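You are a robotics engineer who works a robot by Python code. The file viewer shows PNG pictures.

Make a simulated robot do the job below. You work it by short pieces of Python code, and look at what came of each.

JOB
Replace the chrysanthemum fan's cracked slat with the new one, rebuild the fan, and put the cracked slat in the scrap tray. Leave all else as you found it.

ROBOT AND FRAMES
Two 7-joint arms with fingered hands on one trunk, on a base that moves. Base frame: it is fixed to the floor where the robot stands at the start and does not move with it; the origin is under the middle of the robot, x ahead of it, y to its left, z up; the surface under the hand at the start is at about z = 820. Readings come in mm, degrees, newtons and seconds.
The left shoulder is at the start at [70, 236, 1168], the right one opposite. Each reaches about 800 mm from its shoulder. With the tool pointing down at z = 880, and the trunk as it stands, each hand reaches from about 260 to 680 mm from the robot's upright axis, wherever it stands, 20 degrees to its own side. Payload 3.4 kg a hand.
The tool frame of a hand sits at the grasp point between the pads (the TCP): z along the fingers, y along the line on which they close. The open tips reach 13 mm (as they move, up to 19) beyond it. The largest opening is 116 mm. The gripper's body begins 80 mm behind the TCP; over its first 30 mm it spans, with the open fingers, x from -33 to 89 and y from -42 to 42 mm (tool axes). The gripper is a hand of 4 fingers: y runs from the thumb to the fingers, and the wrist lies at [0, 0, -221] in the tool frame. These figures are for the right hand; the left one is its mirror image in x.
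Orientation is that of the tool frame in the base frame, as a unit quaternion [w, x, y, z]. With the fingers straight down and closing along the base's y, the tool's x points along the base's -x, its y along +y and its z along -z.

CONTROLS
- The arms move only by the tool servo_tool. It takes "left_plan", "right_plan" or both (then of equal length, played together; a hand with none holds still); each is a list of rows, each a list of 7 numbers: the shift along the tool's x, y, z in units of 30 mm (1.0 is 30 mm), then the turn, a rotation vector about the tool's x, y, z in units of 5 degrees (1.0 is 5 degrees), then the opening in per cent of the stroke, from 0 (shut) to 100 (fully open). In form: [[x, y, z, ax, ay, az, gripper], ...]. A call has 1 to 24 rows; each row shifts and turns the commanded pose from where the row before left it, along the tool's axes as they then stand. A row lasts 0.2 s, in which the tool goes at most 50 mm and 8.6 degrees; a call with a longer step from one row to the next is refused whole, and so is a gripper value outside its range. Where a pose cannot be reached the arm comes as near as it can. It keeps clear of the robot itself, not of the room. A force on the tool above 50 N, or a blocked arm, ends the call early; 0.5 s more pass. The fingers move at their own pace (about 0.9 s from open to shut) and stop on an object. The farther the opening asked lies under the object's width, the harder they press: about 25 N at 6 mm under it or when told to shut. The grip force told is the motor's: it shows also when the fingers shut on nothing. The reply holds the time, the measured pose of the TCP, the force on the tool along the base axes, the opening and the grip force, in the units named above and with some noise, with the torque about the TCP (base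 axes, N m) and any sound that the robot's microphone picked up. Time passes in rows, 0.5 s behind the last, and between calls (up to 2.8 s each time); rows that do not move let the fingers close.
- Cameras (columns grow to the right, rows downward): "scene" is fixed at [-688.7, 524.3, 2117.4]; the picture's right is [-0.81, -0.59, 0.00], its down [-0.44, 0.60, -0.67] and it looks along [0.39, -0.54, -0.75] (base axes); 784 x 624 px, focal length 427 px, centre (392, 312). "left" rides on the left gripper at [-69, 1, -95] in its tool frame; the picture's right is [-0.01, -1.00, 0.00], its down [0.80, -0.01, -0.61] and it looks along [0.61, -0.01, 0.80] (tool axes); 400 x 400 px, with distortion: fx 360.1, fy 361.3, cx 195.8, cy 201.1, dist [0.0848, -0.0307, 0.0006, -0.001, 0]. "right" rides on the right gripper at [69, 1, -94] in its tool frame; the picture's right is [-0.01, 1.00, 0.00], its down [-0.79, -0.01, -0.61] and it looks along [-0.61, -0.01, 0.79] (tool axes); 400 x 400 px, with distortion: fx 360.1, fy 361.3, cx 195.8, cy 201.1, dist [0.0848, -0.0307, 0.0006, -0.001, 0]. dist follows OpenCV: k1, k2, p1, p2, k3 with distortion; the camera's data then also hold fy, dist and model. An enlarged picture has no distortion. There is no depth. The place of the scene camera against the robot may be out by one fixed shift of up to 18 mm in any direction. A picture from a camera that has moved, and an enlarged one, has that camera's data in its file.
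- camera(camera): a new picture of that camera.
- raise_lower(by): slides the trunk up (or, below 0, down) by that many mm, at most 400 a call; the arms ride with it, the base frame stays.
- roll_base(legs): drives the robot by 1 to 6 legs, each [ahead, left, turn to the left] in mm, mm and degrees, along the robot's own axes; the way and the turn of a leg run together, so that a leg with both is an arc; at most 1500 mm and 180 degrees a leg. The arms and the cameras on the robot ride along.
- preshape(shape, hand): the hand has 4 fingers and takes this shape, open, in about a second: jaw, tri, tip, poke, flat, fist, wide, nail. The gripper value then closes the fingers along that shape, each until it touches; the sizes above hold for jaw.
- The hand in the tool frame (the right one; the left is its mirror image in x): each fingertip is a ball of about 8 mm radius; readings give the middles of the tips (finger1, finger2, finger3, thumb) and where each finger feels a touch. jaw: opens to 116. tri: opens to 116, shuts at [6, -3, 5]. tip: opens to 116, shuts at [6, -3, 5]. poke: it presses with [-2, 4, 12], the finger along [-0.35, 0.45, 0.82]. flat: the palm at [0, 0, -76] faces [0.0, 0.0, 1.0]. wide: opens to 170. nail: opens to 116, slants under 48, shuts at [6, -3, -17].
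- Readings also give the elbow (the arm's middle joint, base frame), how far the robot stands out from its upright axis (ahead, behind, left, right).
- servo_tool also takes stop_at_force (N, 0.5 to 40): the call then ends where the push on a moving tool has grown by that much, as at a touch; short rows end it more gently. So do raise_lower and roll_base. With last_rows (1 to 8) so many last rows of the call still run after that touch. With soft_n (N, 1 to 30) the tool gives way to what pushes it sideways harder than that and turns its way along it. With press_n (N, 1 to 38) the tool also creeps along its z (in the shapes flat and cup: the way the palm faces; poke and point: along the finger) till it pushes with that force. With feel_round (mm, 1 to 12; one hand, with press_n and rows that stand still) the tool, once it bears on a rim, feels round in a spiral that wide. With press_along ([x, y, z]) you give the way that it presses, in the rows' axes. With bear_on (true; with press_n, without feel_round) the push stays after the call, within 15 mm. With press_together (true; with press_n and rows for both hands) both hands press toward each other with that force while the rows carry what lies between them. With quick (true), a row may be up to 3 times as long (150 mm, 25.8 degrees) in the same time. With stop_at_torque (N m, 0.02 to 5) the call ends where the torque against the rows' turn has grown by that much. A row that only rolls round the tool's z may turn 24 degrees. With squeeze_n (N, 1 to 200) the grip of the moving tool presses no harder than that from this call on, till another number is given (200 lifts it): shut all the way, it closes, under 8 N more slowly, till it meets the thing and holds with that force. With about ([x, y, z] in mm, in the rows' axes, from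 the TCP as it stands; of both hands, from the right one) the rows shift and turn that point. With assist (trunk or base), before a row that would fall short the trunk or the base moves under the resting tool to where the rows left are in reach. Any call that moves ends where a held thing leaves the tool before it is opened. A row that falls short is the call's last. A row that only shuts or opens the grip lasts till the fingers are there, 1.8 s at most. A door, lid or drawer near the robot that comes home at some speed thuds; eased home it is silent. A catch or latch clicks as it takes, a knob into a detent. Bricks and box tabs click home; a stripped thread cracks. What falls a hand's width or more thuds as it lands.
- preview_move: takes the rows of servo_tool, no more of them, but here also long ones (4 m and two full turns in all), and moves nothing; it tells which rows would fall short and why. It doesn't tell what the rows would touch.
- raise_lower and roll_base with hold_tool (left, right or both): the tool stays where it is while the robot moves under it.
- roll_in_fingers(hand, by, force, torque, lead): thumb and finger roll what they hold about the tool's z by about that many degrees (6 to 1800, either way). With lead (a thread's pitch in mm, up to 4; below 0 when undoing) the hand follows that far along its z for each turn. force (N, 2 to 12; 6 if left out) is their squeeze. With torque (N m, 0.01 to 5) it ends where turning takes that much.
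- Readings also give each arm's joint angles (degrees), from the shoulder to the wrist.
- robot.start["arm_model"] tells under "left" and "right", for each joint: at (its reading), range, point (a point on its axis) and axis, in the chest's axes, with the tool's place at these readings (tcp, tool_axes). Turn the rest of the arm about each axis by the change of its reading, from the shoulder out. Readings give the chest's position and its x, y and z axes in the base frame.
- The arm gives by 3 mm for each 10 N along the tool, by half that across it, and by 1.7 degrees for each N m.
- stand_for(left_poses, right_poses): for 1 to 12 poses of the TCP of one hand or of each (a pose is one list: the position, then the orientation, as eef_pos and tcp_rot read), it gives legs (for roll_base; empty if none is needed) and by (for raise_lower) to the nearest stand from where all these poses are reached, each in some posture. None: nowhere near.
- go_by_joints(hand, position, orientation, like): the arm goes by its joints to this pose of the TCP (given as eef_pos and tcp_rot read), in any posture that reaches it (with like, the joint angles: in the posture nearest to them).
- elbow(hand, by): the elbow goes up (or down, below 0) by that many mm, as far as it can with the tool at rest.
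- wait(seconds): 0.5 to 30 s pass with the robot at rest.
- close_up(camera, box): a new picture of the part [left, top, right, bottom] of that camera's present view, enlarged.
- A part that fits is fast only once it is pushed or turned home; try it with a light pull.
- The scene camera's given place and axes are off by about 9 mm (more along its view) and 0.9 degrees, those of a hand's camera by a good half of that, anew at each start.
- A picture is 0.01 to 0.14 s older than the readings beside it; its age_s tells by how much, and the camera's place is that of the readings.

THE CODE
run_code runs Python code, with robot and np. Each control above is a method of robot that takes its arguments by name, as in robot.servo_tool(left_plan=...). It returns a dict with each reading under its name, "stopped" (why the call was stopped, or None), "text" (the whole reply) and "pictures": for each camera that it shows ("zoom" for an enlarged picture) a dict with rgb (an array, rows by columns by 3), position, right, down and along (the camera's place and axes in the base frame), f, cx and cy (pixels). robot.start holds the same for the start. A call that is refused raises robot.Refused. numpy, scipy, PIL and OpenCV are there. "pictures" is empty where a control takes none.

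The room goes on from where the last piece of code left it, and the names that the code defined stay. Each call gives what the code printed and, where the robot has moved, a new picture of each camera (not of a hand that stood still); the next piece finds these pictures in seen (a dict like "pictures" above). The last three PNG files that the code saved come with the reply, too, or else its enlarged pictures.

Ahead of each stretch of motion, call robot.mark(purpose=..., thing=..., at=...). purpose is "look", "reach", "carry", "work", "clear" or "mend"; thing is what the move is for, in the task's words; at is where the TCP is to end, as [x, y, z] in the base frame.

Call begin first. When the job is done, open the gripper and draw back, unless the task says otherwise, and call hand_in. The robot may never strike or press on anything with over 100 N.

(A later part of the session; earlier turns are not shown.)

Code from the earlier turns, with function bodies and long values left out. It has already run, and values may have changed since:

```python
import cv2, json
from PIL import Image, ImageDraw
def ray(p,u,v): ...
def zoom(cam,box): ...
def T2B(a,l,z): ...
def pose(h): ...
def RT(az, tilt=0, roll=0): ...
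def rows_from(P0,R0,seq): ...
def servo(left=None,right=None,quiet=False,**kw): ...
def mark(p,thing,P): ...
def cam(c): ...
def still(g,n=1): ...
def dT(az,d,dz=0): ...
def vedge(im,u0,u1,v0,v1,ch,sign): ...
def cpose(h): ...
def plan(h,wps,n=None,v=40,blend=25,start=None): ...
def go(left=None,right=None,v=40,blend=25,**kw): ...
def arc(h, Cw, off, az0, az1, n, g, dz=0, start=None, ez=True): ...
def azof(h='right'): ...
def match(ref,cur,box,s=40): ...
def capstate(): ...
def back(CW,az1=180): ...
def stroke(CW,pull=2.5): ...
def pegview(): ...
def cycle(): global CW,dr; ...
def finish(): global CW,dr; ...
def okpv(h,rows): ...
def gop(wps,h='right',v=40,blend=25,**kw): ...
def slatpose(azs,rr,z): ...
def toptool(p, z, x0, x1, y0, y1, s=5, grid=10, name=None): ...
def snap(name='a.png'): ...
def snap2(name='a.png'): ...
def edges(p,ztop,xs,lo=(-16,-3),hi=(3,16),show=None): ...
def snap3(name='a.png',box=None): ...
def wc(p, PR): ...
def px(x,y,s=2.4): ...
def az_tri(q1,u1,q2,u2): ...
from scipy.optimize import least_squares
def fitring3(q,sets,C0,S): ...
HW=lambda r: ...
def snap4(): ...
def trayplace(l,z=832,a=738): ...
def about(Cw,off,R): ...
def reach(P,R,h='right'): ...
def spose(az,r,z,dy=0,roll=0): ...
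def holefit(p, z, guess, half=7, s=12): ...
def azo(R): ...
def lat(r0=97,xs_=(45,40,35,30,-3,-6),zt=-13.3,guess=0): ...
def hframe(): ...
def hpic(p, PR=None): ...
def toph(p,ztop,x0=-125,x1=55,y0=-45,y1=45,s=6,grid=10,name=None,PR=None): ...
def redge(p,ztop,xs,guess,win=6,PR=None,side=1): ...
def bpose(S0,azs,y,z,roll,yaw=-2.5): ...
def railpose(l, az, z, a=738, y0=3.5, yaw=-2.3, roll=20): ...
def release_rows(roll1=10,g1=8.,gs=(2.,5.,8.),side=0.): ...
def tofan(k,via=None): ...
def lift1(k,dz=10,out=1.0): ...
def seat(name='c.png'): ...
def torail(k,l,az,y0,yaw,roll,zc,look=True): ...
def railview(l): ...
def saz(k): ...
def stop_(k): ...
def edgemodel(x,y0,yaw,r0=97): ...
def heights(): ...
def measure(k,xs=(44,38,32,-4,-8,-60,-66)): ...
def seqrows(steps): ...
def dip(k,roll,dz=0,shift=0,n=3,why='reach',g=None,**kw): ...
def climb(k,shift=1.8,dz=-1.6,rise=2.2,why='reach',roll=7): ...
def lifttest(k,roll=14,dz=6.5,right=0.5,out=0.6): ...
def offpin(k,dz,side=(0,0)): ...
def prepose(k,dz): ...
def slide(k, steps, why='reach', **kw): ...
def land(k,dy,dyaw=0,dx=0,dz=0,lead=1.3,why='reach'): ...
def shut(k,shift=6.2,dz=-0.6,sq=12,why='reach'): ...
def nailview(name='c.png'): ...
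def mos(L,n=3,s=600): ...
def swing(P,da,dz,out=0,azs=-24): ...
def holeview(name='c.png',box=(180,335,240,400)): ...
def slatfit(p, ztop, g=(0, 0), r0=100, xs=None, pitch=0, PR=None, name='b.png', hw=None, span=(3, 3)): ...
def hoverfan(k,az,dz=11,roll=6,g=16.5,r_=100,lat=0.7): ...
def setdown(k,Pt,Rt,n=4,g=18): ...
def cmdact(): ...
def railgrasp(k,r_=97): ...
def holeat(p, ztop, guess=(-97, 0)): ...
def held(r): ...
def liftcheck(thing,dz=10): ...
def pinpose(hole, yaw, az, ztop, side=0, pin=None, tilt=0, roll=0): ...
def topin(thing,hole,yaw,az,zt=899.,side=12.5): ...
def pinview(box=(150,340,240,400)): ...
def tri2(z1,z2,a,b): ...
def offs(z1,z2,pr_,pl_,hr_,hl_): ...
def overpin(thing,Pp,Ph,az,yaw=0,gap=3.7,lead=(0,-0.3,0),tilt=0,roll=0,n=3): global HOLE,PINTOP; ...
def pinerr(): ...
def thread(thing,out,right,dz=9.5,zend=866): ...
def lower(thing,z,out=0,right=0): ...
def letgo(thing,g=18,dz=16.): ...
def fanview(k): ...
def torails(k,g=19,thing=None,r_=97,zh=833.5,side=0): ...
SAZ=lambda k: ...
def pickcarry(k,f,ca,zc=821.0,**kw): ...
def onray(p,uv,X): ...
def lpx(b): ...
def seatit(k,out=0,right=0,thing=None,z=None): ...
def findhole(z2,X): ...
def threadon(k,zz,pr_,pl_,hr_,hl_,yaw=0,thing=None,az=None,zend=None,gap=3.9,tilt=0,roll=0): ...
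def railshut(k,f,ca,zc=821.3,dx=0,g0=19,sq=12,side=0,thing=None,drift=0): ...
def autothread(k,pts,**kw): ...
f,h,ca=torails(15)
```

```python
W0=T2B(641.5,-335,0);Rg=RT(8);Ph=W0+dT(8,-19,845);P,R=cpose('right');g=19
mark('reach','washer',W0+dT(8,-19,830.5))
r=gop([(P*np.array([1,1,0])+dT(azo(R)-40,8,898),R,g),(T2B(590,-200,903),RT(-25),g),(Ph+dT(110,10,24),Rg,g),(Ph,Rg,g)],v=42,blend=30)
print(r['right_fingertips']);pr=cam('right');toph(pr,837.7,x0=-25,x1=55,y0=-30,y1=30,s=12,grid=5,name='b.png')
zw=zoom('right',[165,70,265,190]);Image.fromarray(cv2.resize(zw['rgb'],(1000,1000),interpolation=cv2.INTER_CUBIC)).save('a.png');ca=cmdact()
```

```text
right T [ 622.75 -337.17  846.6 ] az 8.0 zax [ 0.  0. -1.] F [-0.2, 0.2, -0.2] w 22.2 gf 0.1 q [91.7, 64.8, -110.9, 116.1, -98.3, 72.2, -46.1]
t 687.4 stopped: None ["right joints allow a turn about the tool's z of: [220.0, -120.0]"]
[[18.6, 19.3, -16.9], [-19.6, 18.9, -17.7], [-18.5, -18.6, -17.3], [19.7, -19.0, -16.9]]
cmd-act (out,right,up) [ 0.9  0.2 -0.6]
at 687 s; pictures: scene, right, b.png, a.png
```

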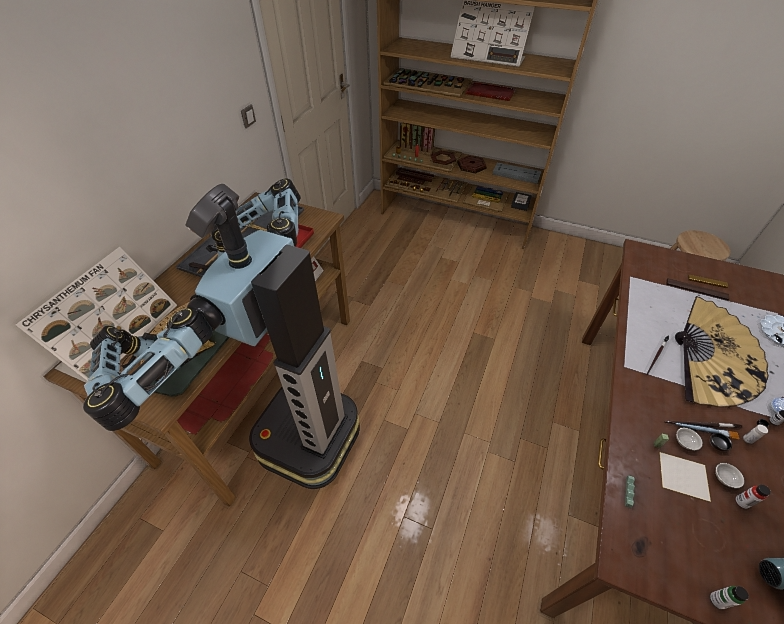

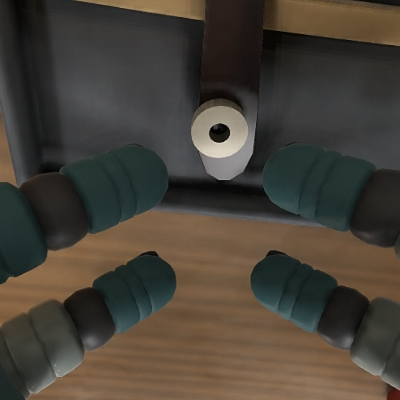

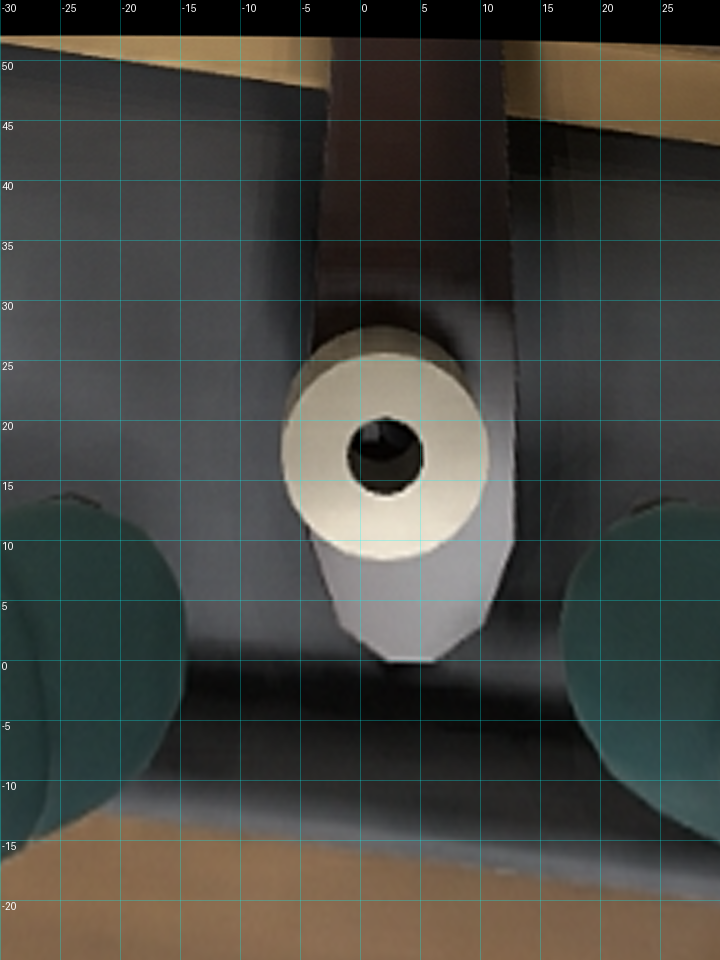

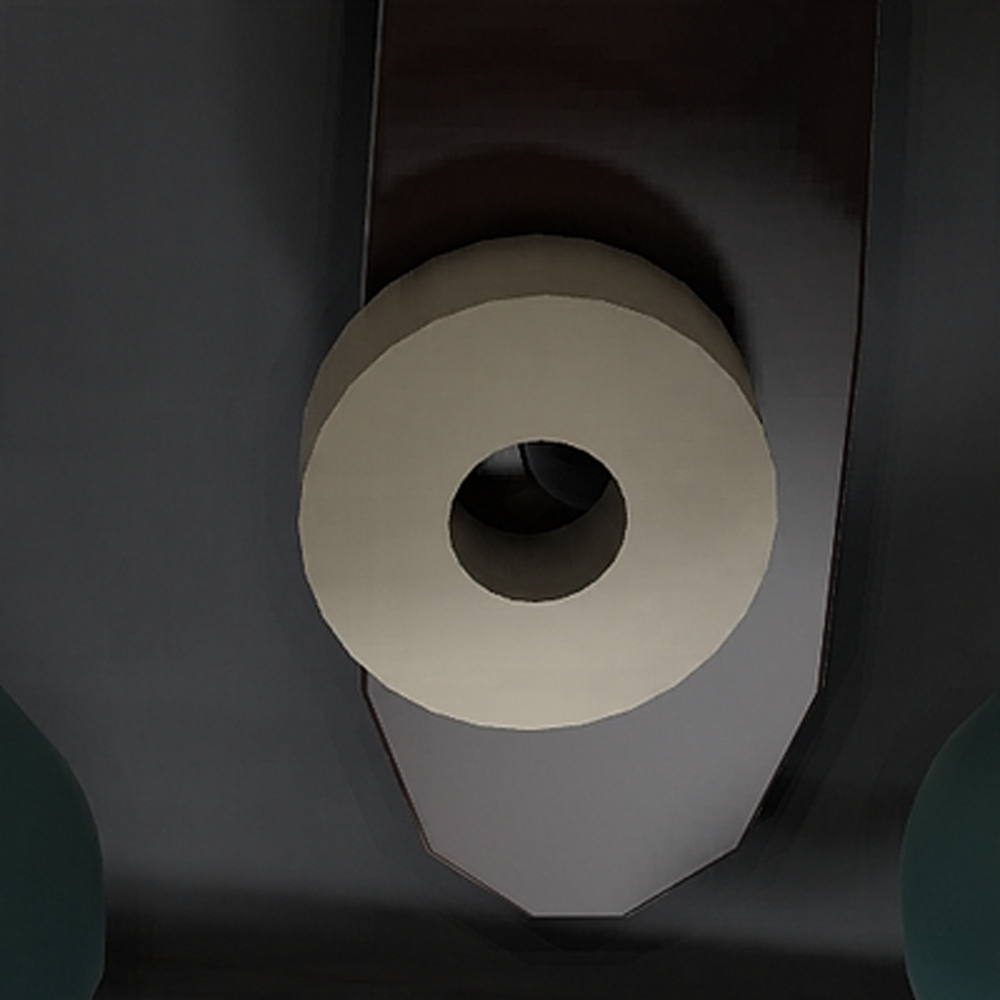

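```python
zw2=zoom('right',[200,112,240,152]);Image.fromarray(cv2.resize(np.clip(zw2['rgb'].astype(float)**0.6*14,0,255).astype('u1'),(1000,1000),interpolation=cv2.INTER_CUBIC)).save('a.png')
q=hpic(zw);P,R=pose('right')
def onpl(q,u,v,z,S=2.5):
    o,d=ray(q,u/S-.5,v/S-.5);return (o+d*(z-o[2])/d[2])[:2]
def circ(pts,rad=None):
    pts=np.array(pts);s=least_squares(lambda c:np.linalg.norm(pts-c[:2],axis=1)-(rad or c[2]),np.r_[pts.mean(0),4.]);return s.x.round(2)
for zt in (837.0,837.7):
    z=P[2]-zt
    print(zt,'washer top',circ([onpl(q,*p,z-5) for p in[(299,520),(778,505),(545,295),(530,730),(370,360),(710,665),(365,668),(715,362)]]),
      'bore top',circ([onpl(q,*p,z-5) for p in[(449,522),(627,515),(540,440),(537,602)]]),
      'washer bottom',circ([onpl(q,*p,z) for p in[(304,430),(365,305),(450,252),(540,234),(640,256),(725,330),(755,400)]]),
      'bore bottom',circ([onpl(q,*p,z) for p in[(460,495),(490,525),(535,534),(580,520),(612,485)]]),
      'guard hole',circ([onpl(q,*p,z) for p in[(522,447),(527,467),(545,490),(570,502),(595,506)]],3.15))
    print(' guard corners',[onpl(q,*p,z).round(2).tolist() for p in[(367,692),(820,688),(432,848),(736,847),(532,914),(625,914),(858,330),(381,0),(878,0)]])
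```

```text
837.0 washer top [19.07  1.9   8.29] bore top [19.12  1.88  3.08] washer bottom [19.28  1.88  8.13] bore bottom [19.08  2.07  3.01] guard hole [20.25  4.6   4.  ]
 guard corners [[9.57, -3.99], [9.46, 13.12], [2.51, -1.48], [2.36, 10.44], [-0.68, 2.53], [-0.75, 6.23], [23.78, 13.21], [35.4, -3.4], [35.18, 12.79]]
837.7 washer top [19.43  1.84  8.23] bore top [19.48  1.82  3.06] washer bottom [19.62  1.83  8.07] bore bottom [19.42  2.01  2.99] guard hole [20.61  4.54  4.  ]
 guard corners [[9.98, -4.0], [9.87, 12.99], [2.97, -1.5], [2.82, 10.33], [-0.2, 2.47], [-0.27, 6.15], [24.09, 13.08], [35.63, -3.41], [35.41, 12.66]]
at 687 s; pictures: a.png
```

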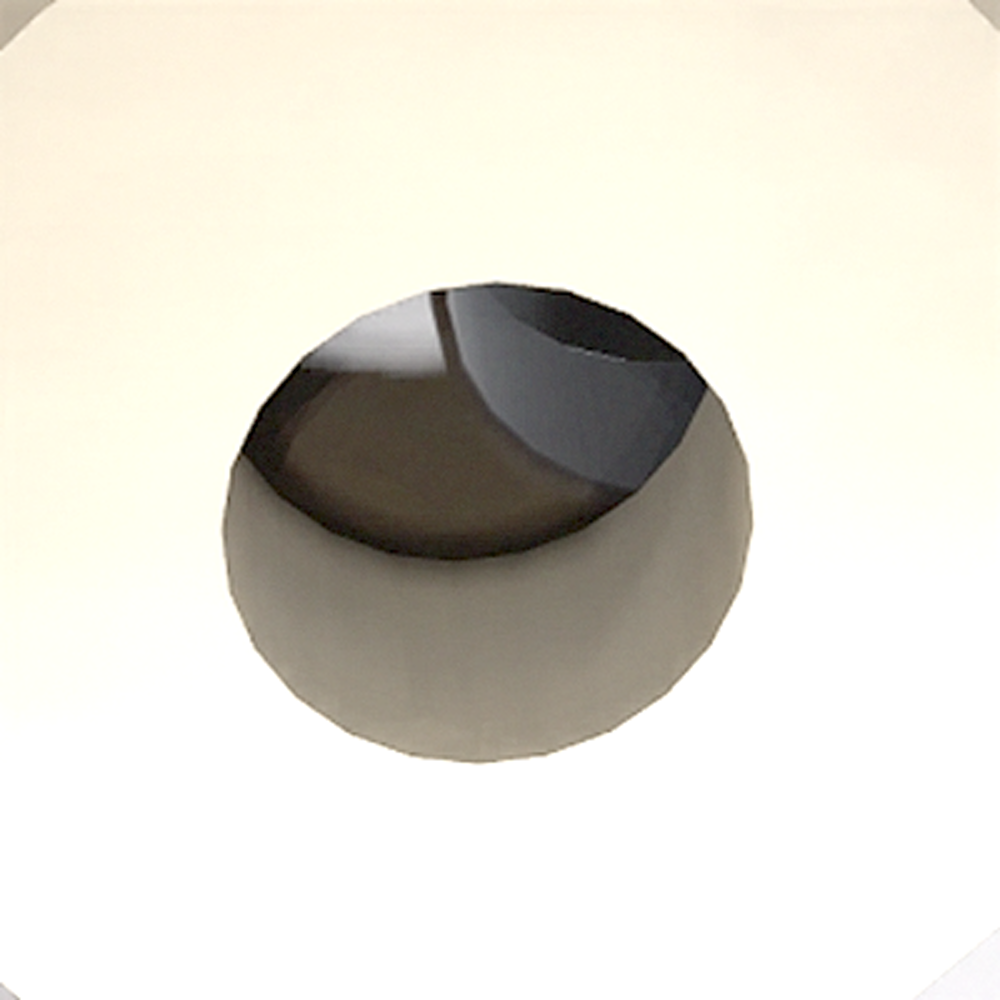

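```python
P,R=pose('right');az=azo(R)
Pt=P*np.array([1,1,0])+dT(az-90,1.85+0.1,829.6)+dT(az,0.6);Rt=RT(az);mark('reach','washer',Pt)
seq=[(Pt+np.array([0,0,10.]),Rt,18),(Pt+np.array([0,0,4.5]),Rt,16),(Pt+np.array([0,0,1.]),Rt,15),(Pt,Rt,11),(Pt,Rt,6),(Pt,Rt,0)]
r=servo(right=rows_from(*cpose('right'),seq)+still(0,2),squeeze_n=6,stop_at_force=10);print(r['right_fingertips']);heights();ca=cmdact()
def washview():
    zw=zoom('right',[165,100,265,220]);Image.fromarray(cv2.resize(np.clip(zw['rgb'].astype(float)**0.75*4.6,0,255).astype('u1'),(1000,1000),interpolation=cv2.INTER_CUBIC)).save('a.png');return zw
zw=washview()
```

```text
right T [ 624.27 -339.05  830.2 ] az 8.0 zax [ 0.  0. -1.] F [0.4, 0.5, 0.0] w 6.5 gf 6.2 q [91.7, 63.6, -114.0, 114.5, -99.2, 69.2, -46.1]
t 690.5 stopped: None ['right_touch: [[17.5, 6.9, -10.9], -, -, [18.3, -9.3, -9.8]]', "right joints allow a turn about the tool's z of: [220.0, -120.0]"]
[[18.9, 9.8, -17.8], [-19.0, 7.9, -20.3], [-19.3, -7.5, -19.4], [19.1, -12.4, -18.0]]
tips (y,z): [(9.8, 848.1), (7.9, 850.4), (-7.5, 849.5), (-12.4, 848.3)]
cmd-act (out,right,up) [-0.8  0.3 -0.1]
at 690 s; pictures: scene, right, a.png
```

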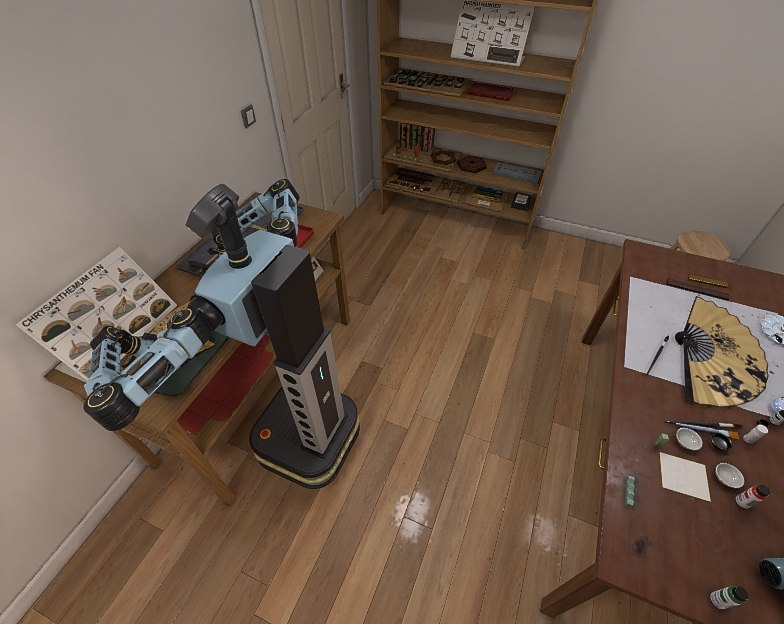

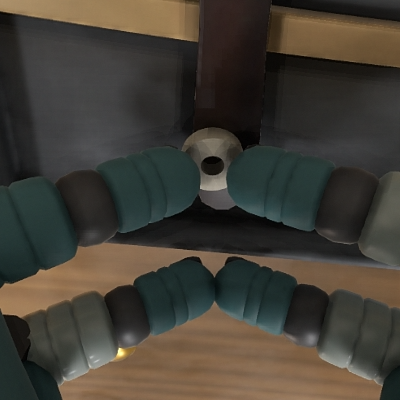

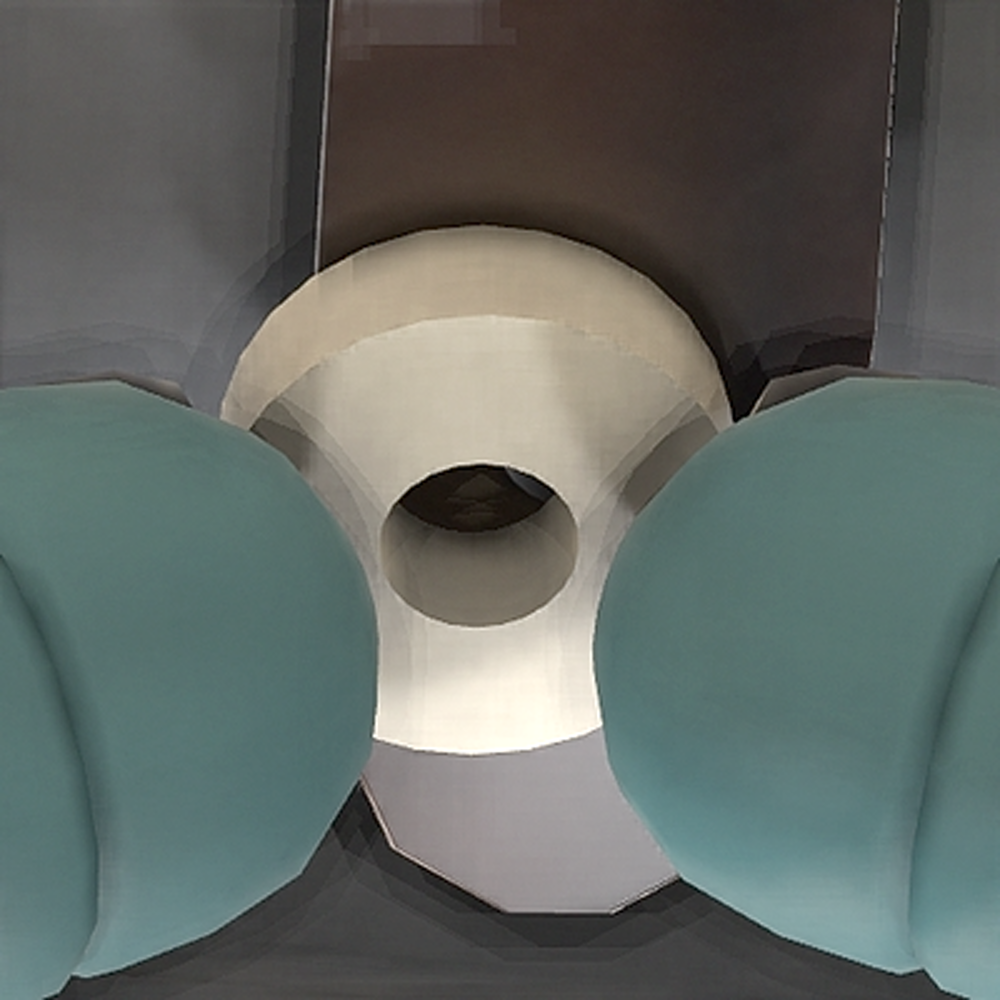

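```python
def washoff(zw,bore,butt,edges,lift=0):
    q=hpic(zw);P,R=pose('right');z=P[2]-837.7
    b=circ([onpl(q,*p,z-5-lift) for p in bore]);B=np.mean([onpl(q,*p,z) for p in butt],0);E=np.mean([onpl(q,*p,z) for p in edges],0)
    d=(E-B)/np.linalg.norm(E-B);H=B+d*20.85;print('bore',b,'butt',B.round(2),'edge mid',E.round(2),'hole',H.round(2),'offset',(H-b[:2]).round(2));return H-b[:2]
d=washoff(zw,[(381,548),(579,543),(481,463),(479,627)],[(503,911),(613,912)],[(331,0),(899,0)])
Pc,Rc=cpose('right');az=azo(Rc);Pt=Pc+dT(az,d[0])+dT(az-90,d[1]+0.2,0.5);mark('carry','washer',Pt)
r=servo(right=rows_from(Pc,Rc,[(Pc*0.7+Pt*0.3+np.array([0,0,1.]),Rc,0),(Pt+np.array([0,0,0.6]),Rc,0),(Pt,Rc,0)]));print(r['right_fingertips']);zw=washview()
```

```text
bore [18.77 -0.93  2.96] butt [0.42 2.38] edge mid [33.91  2.9 ] hole [21.26  2.71] offset [2.49 3.64]
right T [ 627.33 -340.96  830.  ] az 8.0 zax [ 0.  0. -1.] F [-0.4, -0.2, 0.1] w 6.0 gf 6.0 q [91.7, 63.7, -113.8, 113.8, -98.9, 69.3, -46.9]
t 691.5 stopped: None ['right_touch: [[18.6, 7.4, -10.2], -, -, [16.7, -8.5, -10.2]]', "right joints allow a turn about the tool's z of: [220.0, -120.0]"]
[[18.9, 9.8, -17.8], [-19.0, 7.9, -20.3], [-19.3, -7.5, -19.4], [19.1, -12.4, -18.0]]
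at 692 s; pictures: scene, right, a.png
```

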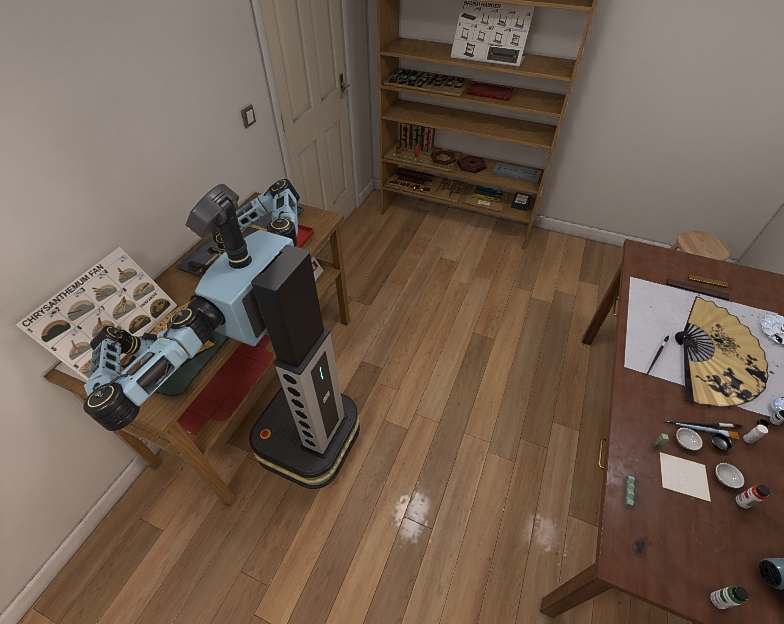

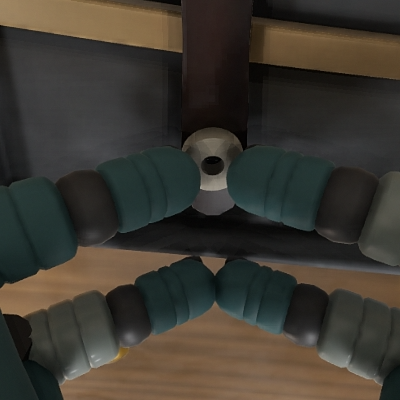

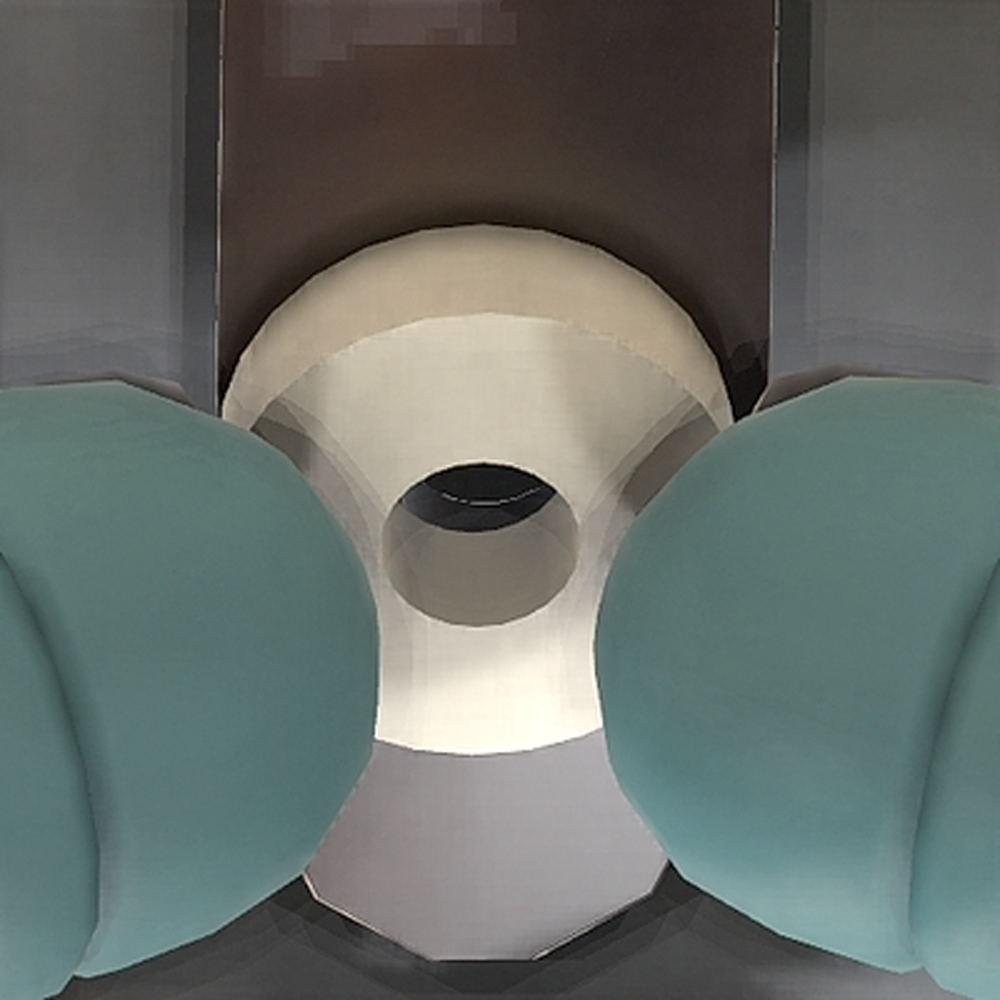

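```python
d=washoff(zw,[(383,548),(580,543),(482,462),(480,627)],[(430,959),(533,959)],[(222,0),(776,0)])
q=hpic(zw);P,R=pose('right');z=P[2]-837.7
print('washer bore bottom',circ([onpl(q,*p,z) for p in[(400,500),(430,523),(475,532),(520,524),(556,495)]],3.0),'guard bore bottom',circ([onpl(q,*p,z+3.5) for p in[(428,486),(445,497),(482,504),(515,500),(540,489)]],3.15))
print('washer bottom',circ([onpl(q,*p,z) for p in[(222,415),(310,272),(400,234),(485,224),(570,238),(660,290),(733,415)]],8.1))
```

```text
bore [18.91 -0.89  2.95] butt [-1.55 -0.29] edge mid [34.04 -0.42] hole [19.3  -0.37] offset [0.39 0.52]
washer bore bottom [19.27 -0.77  4.  ] guard bore bottom [18.36 -0.25  4.  ]
washer bottom [19.03 -0.92  4.  ]
at 692 s; pictures: none, as the robot has not moved
```

```python
Pc,Rc=cpose('right');az=azo(Rc);Pt=Pc+dT(az,-0.3)+dT(az-90,0.4,-0.6);mark('clear','washer',Pt+np.array([0,0,10.]))
r=servo(right=rows_from(Pc,Rc,[(Pt,Rc,0),(Pt,Rc,8),(Pt+np.array([0,0,1.]),Rc,15),(Pt+np.array([0,0,4.]),Rc,17),(Pt+np.array([0,0,10.]),Rc,19)]));print(r['right_fingertips'])
zw=zoom('right',[165,85,265,205]);Image.fromarray(cv2.resize(np.clip(zw['rgb'].astype(float)**0.7*6,0,255).astype('u1'),(1000,1000),interpolation=cv2.INTER_CUBIC)).save('a.png')
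```

```text
right T [ 625.56 -342.92  839.1 ] az 8.0 zax [ 0.  0. -1.] F [-0.1, 1.0, -0.1] w 21.7 gf 0.1 q [92.6, 64.5, -113.1, 114.6, -98.1, 70.6, -47.3]
t 693.1 stopped: None ["right joints allow a turn about the tool's z of: [220.0, -120.0]"]
[[18.4, 19.1, -16.8], [-18.5, 18.5, -17.9], [-19.5, -18.7, -18.3], [19.6, -19.4, -16.9]]
at 693 s; pictures: scene, right, a.png
```

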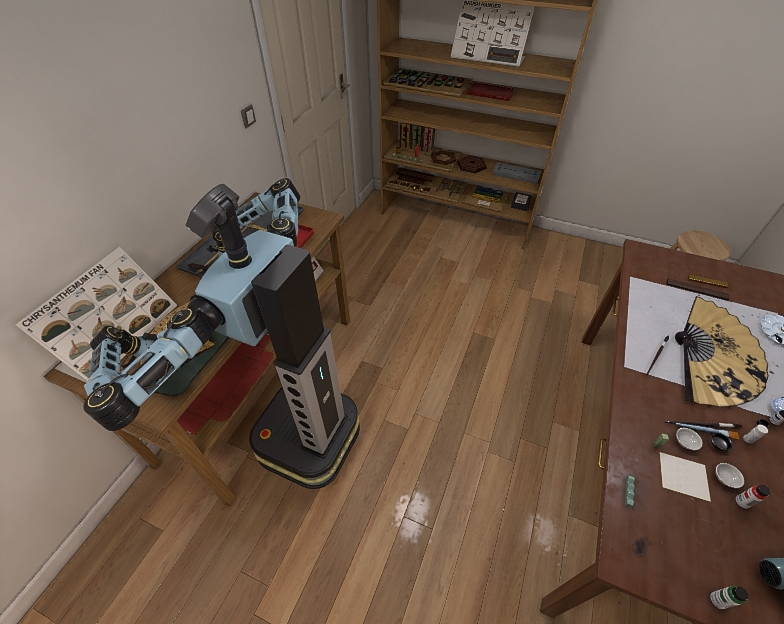

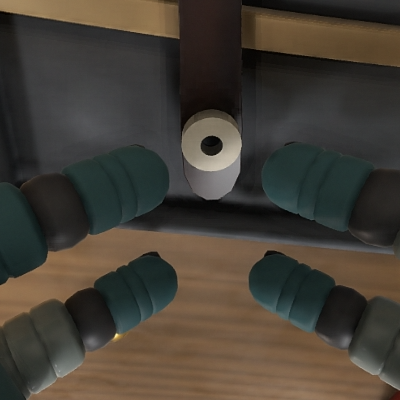

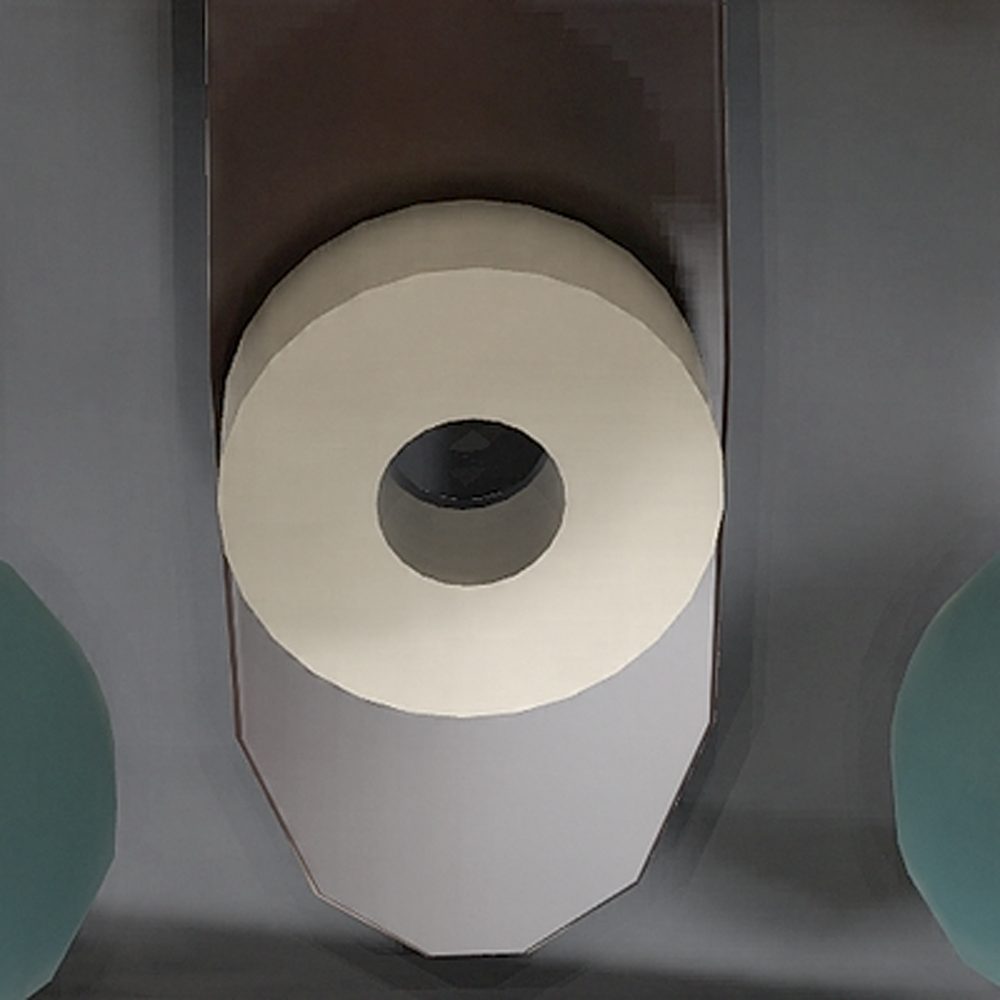

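```python
d=washoff(zw,[(377,503),(566,498),(474,419),(470,586)],[(428,954),(526,952)],[(209,0),(724,0)])
q=hpic(zw);P,R=pose('right');z=P[2]-837.7
print('washer bottom',circ([onpl(q,*p,z) for p in[(223,395),(290,258),(380,212),(475,199),(560,211),(645,262),(706,372)]],8.1))
print('bore bottom',circ([onpl(q,*p,z) for p in[(389,466),(415,497),(465,510),(515,497),(550,460)]],3.0))
for dz in (0,3.3):print('dashed rim at depth',dz,circ([onpl(q,*p,z+dz) for p in[(402,467),(425,489),(465,499),(510,488),(540,462)]],3.15))
zw2=zoom('right',[195,130,227,162]);Image.fromarray(cv2.resize(np.clip(zw2['rgb'].astype(float)**0.6*18,0,255).astype('u1'),(1000,1000),interpolation=cv2.INTER_CUBIC)).save('a.png')
```

```text
bore [19.57 -0.79  3.06] butt [-2.63 -0.01] edge mid [34.3  -0.95] hole [18.22 -0.54] offset [-1.35  0.25]
washer bottom [19.88 -0.84  4.  ]
bore bottom [19.54 -0.67  4.  ]
dashed rim at depth 0 [20.22 -0.63  4.  ]
dashed rim at depth 3.3 [18.36 -0.46  4.  ]
at 693 s; pictures: a.png
```

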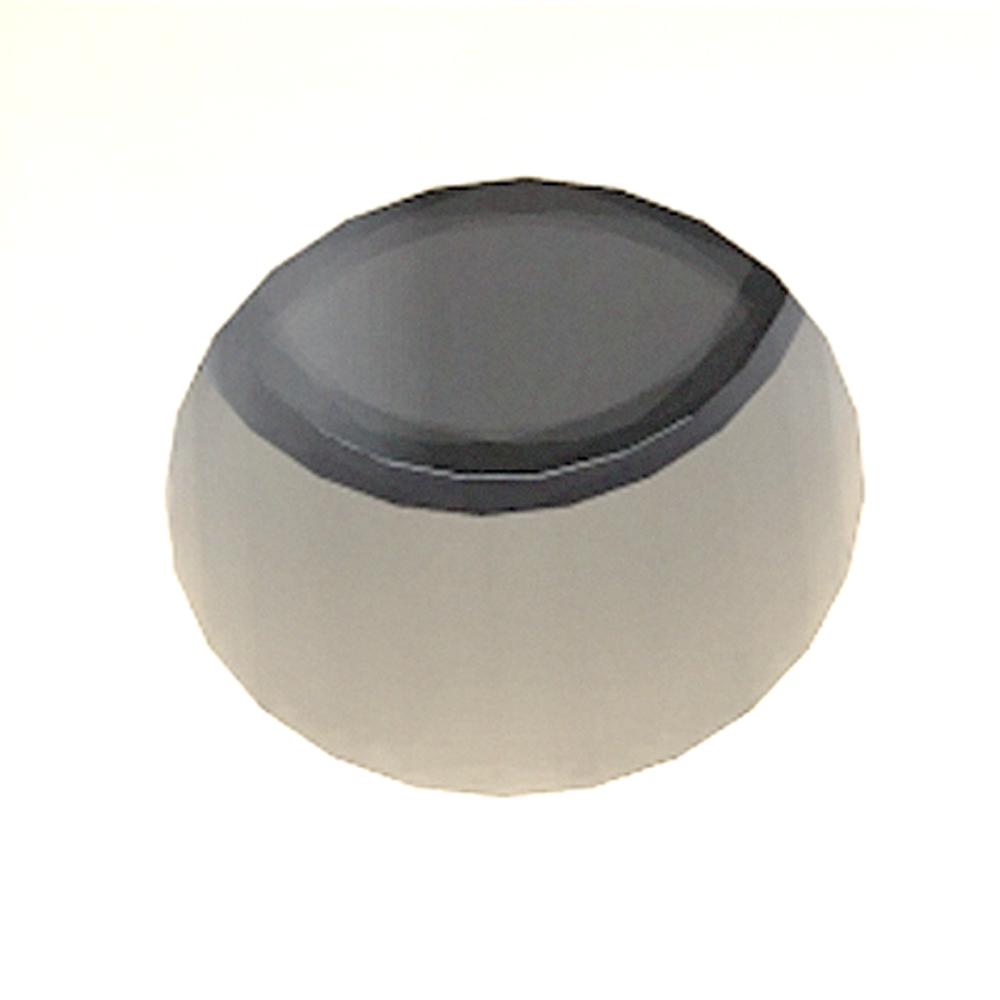

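```python
Pc,Rc=cpose('right');az=azo(Rc);ca=cmdact()
Pt=Pc*np.array([1,1,0])+np.array([0,0,829.6]);mark('mend','washer',Pt+dT(az,-1.35))
seq=[(Pt+np.array([0,0,4.5]),Rc,16),(Pt+np.array([0,0,1.]),Rc,15),(Pt,Rc,11),(Pt,Rc,6),(Pt,Rc,0),(Pt,Rc,0),(Pt+dT(az,-1.35),Rc,0),(Pt+dT(az,-1.35),Rc,0)]
r=servo(right=rows_from(Pc,Rc,seq),squeeze_n=5,stop_at_force=10);print(r['right_fingertips']);zw=washview()
```

```text
cmd-act (out,right,up) [ 0.5  0.1 -0.1]
right T [ 625.5  -343.63  829.6 ] az 8.0 zax [ 0.  0. -1.] F [0.4, 0.5, 0.0] w 6.3 gf 5.3 q [91.4, 64.1, -113.5, 114.0, -99.1, 69.4, -47.1]
t 695.6 stopped: None ['right_touch: [[18.0, 8.0, -8.4], -, -, [18.8, -7.8, -9.2]]', "right joints allow a turn about the tool's z of: [220.0, -120.0]"]
[[19.3, 11.1, -17.8], [-19.6, 7.5, -20.3], [-19.2, -8.2, -19.3], [18.7, -11.0, -17.8]]
at 696 s; pictures: scene, right, a.png
```

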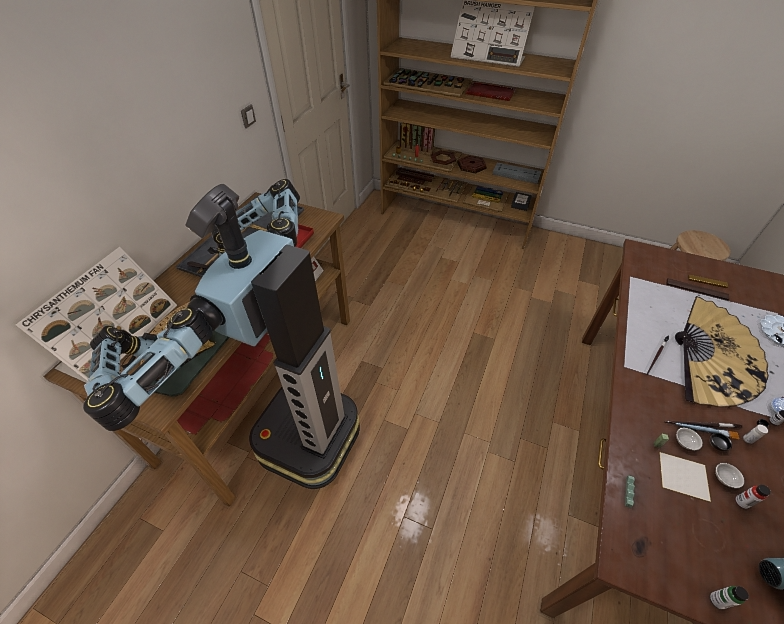

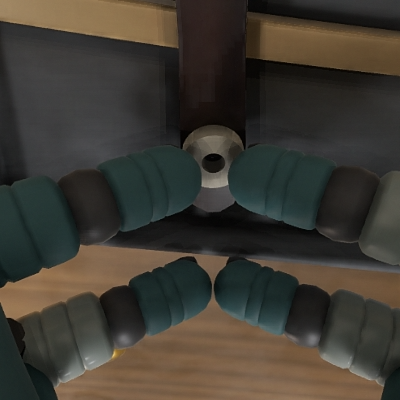

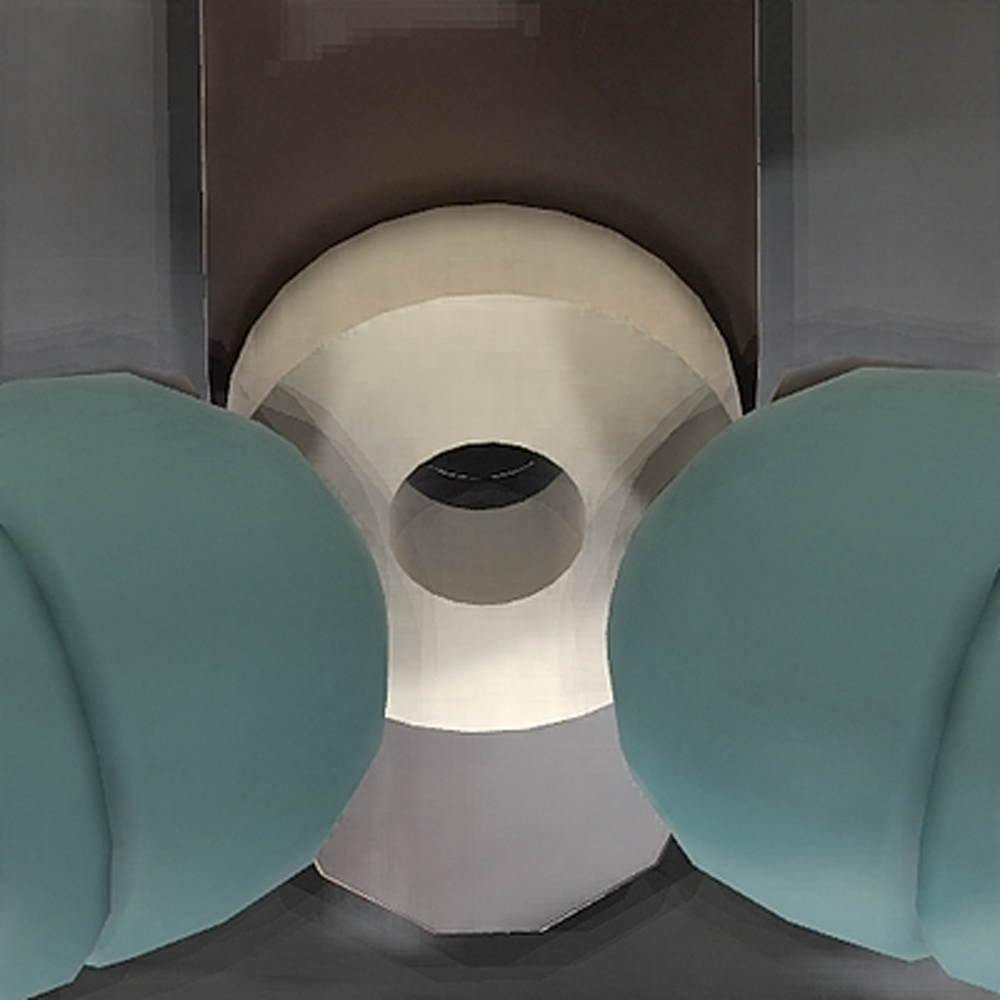

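```python
q=hpic(zw);P,R=pose('right')
for zt in (836.5,837.7,839):
    z=P[2]-zt;a,b=onpl(q,201,0,z),onpl(q,755,0,z);B=(onpl(q,436,932,z)+onpl(q,541,931,z))/2;c=[onpl(q,313,865,z),onpl(q,670,838,z)]
    print(zt,'guard width',np.linalg.norm(a-b).round(2),'at',((a+b)/2).round(2),'butt',B.round(2),'corner width',np.linalg.norm(c[0]-c[1]).round(2))
for zt in (842.7,844,845.5):
    z=P[2]-zt;a,b,c,d_=[onpl(q,*p,z) for p in[(389,527),(586,520),(489,441),(487,605)]]
    print(zt,'bore across',np.linalg.norm(a-b).round(2),'along',np.linalg.norm(c-d_).round(2),'centre',((c+d_)/2).round(2),'outer along',np.linalg.norm(onpl(q,492,294,z)-onpl(q,485,732,z)).round(2),
      'bottom centre',circ([onpl(q,*p,z+5) for p in[(229,400),(318,250),(410,211),(495,202),(580,217),(670,268),(742,405)]],8.1))
```

```text
836.5 guard width 15.93 at [33.72 -0.98] butt [-0.94 -0.02] corner width 12.52
837.7 guard width 15.7 at [34.21 -1.04] butt [ 0.04 -0.1 ] corner width 12.34
839 guard width 15.46 at [34.75 -1.11] butt [ 1.11 -0.18] corner width 12.15
842.7 bore across 5.89 along 5.74 centre [19.92 -0.74] outer along 15.28 bottom centre [19.93 -0.7   4.  ]
844 bore across 5.79 along 5.64 centre [20.73 -0.82] outer along 15.03 bottom centre [20.53 -0.78  4.  ]
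845.5 bore across 5.68 along 5.53 centre [21.65 -0.91] outer along 14.73 bottom centre [21.23 -0.87  4.  ]
at 696 s; pictures: none, as the robot has not moved
```

```python
Pc,Rc=cpose('right');az=azo(Rc);Pt=Pc+dT(az,-1.2,1.2);mark('mend','washer',Pt)
r=servo(right=rows_from(Pc,Rc,[(Pt,Rc,0),(Pt,Rc,0)]));print(r['right_fingertips']);zw=washview()
```

```text
right T [ 624.29 -342.64  831.5 ] az 8.0 zax [ 0.  0. -1.] F [0.0, 0.0, 0.4] w 6.3 gf 5.3 q [91.6, 64.4, -113.4, 114.5, -99.1, 69.6, -46.9]
t 696.2 stopped: None ['right_touch: [[18.0, 8.5, -9.8], -, -, [18.9, -7.8, -9.3]]', "right joints allow a turn about the tool's z of: [220.0, -120.0]"]
[[19.3, 11.1, -17.8], [-19.6, 7.5, -20.3], [-19.2, -8.2, -19.3], [18.7, -11.0, -17.8]]
at 696 s; pictures: scene, a.png
```

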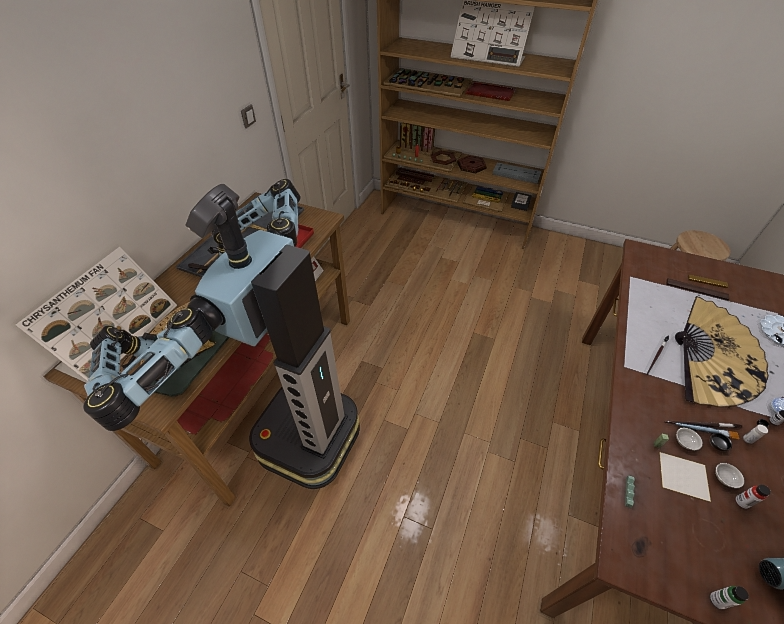

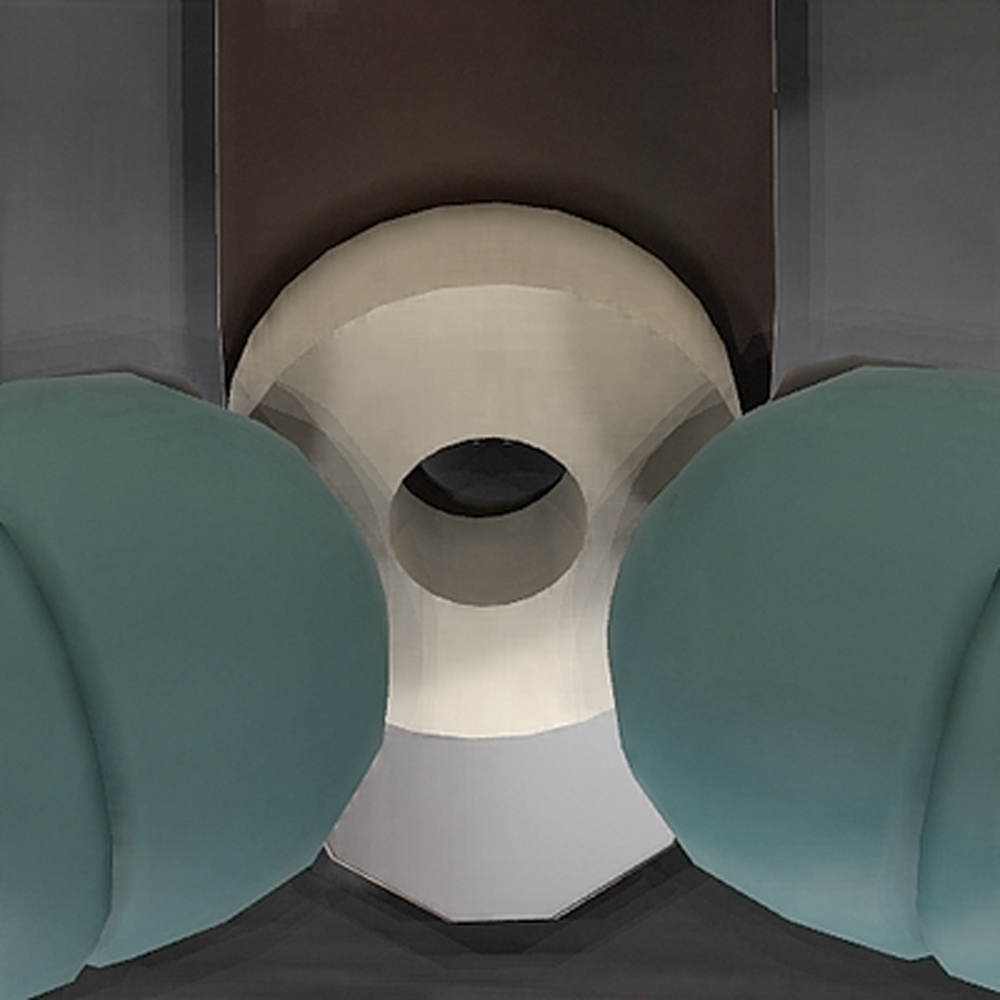

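```python
import inspect
zw=washview()
```

```text
at 696 s; pictures: a.png
```

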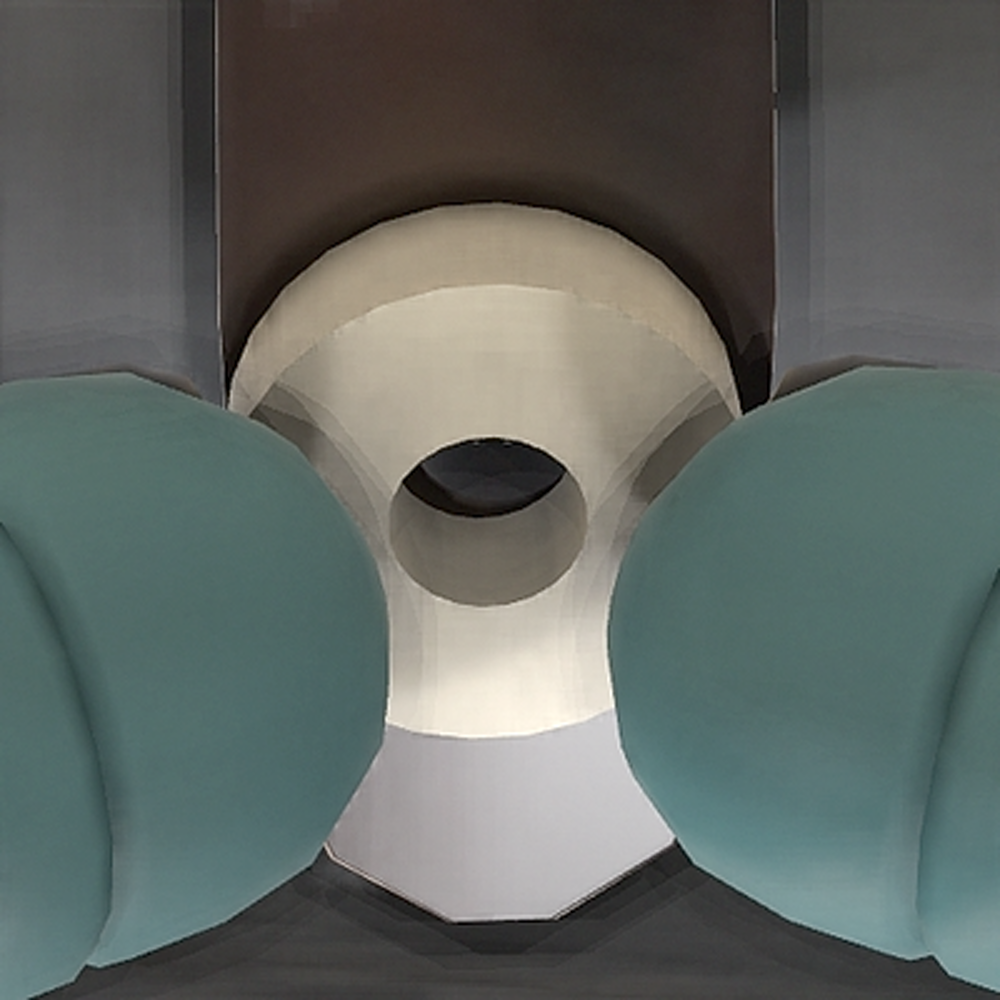

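```python
Pc,Rc=cpose('right');up=lambda z:Pc+np.array([0,0,z])
mark('clear','washer on the guard',up(10.))
r=servo(right=rows_from(Pc,Rc,[(Pc,Rc,0),(Pc,Rc,8),(up(1.),Rc,15),(up(4.),Rc,17),(up(10.),Rc,19)]))
print(r['right_fingertips'])
zw=zoom('right',[165,85,265,205]);Image.fromarray(cv2.resize(np.clip(zw['rgb'].astype(float)**0.75*4.6,0,255).astype('u1'),(1000,1000),interpolation=cv2.INTER_CUBIC)).save('a.png')
```

```text
right T [ 625.09 -342.71  843.2 ] az 8.0 zax [ 0.  0. -1.] F [0.3, 0.2, -0.7] w 21.7 gf 0.0 q [92.6, 65.0, -112.6, 115.1, -98.1, 71.1, -47.3]
t 697.7 stopped: None ["right joints allow a turn about the tool's z of: [220.0, -120.0]"]
[[19.0, 18.9, -18.2], [-18.9, 17.6, -18.5], [-18.4, -17.9, -17.5], [19.1, -18.7, -17.6]]
at 698 s; pictures: scene, right, a.png
```

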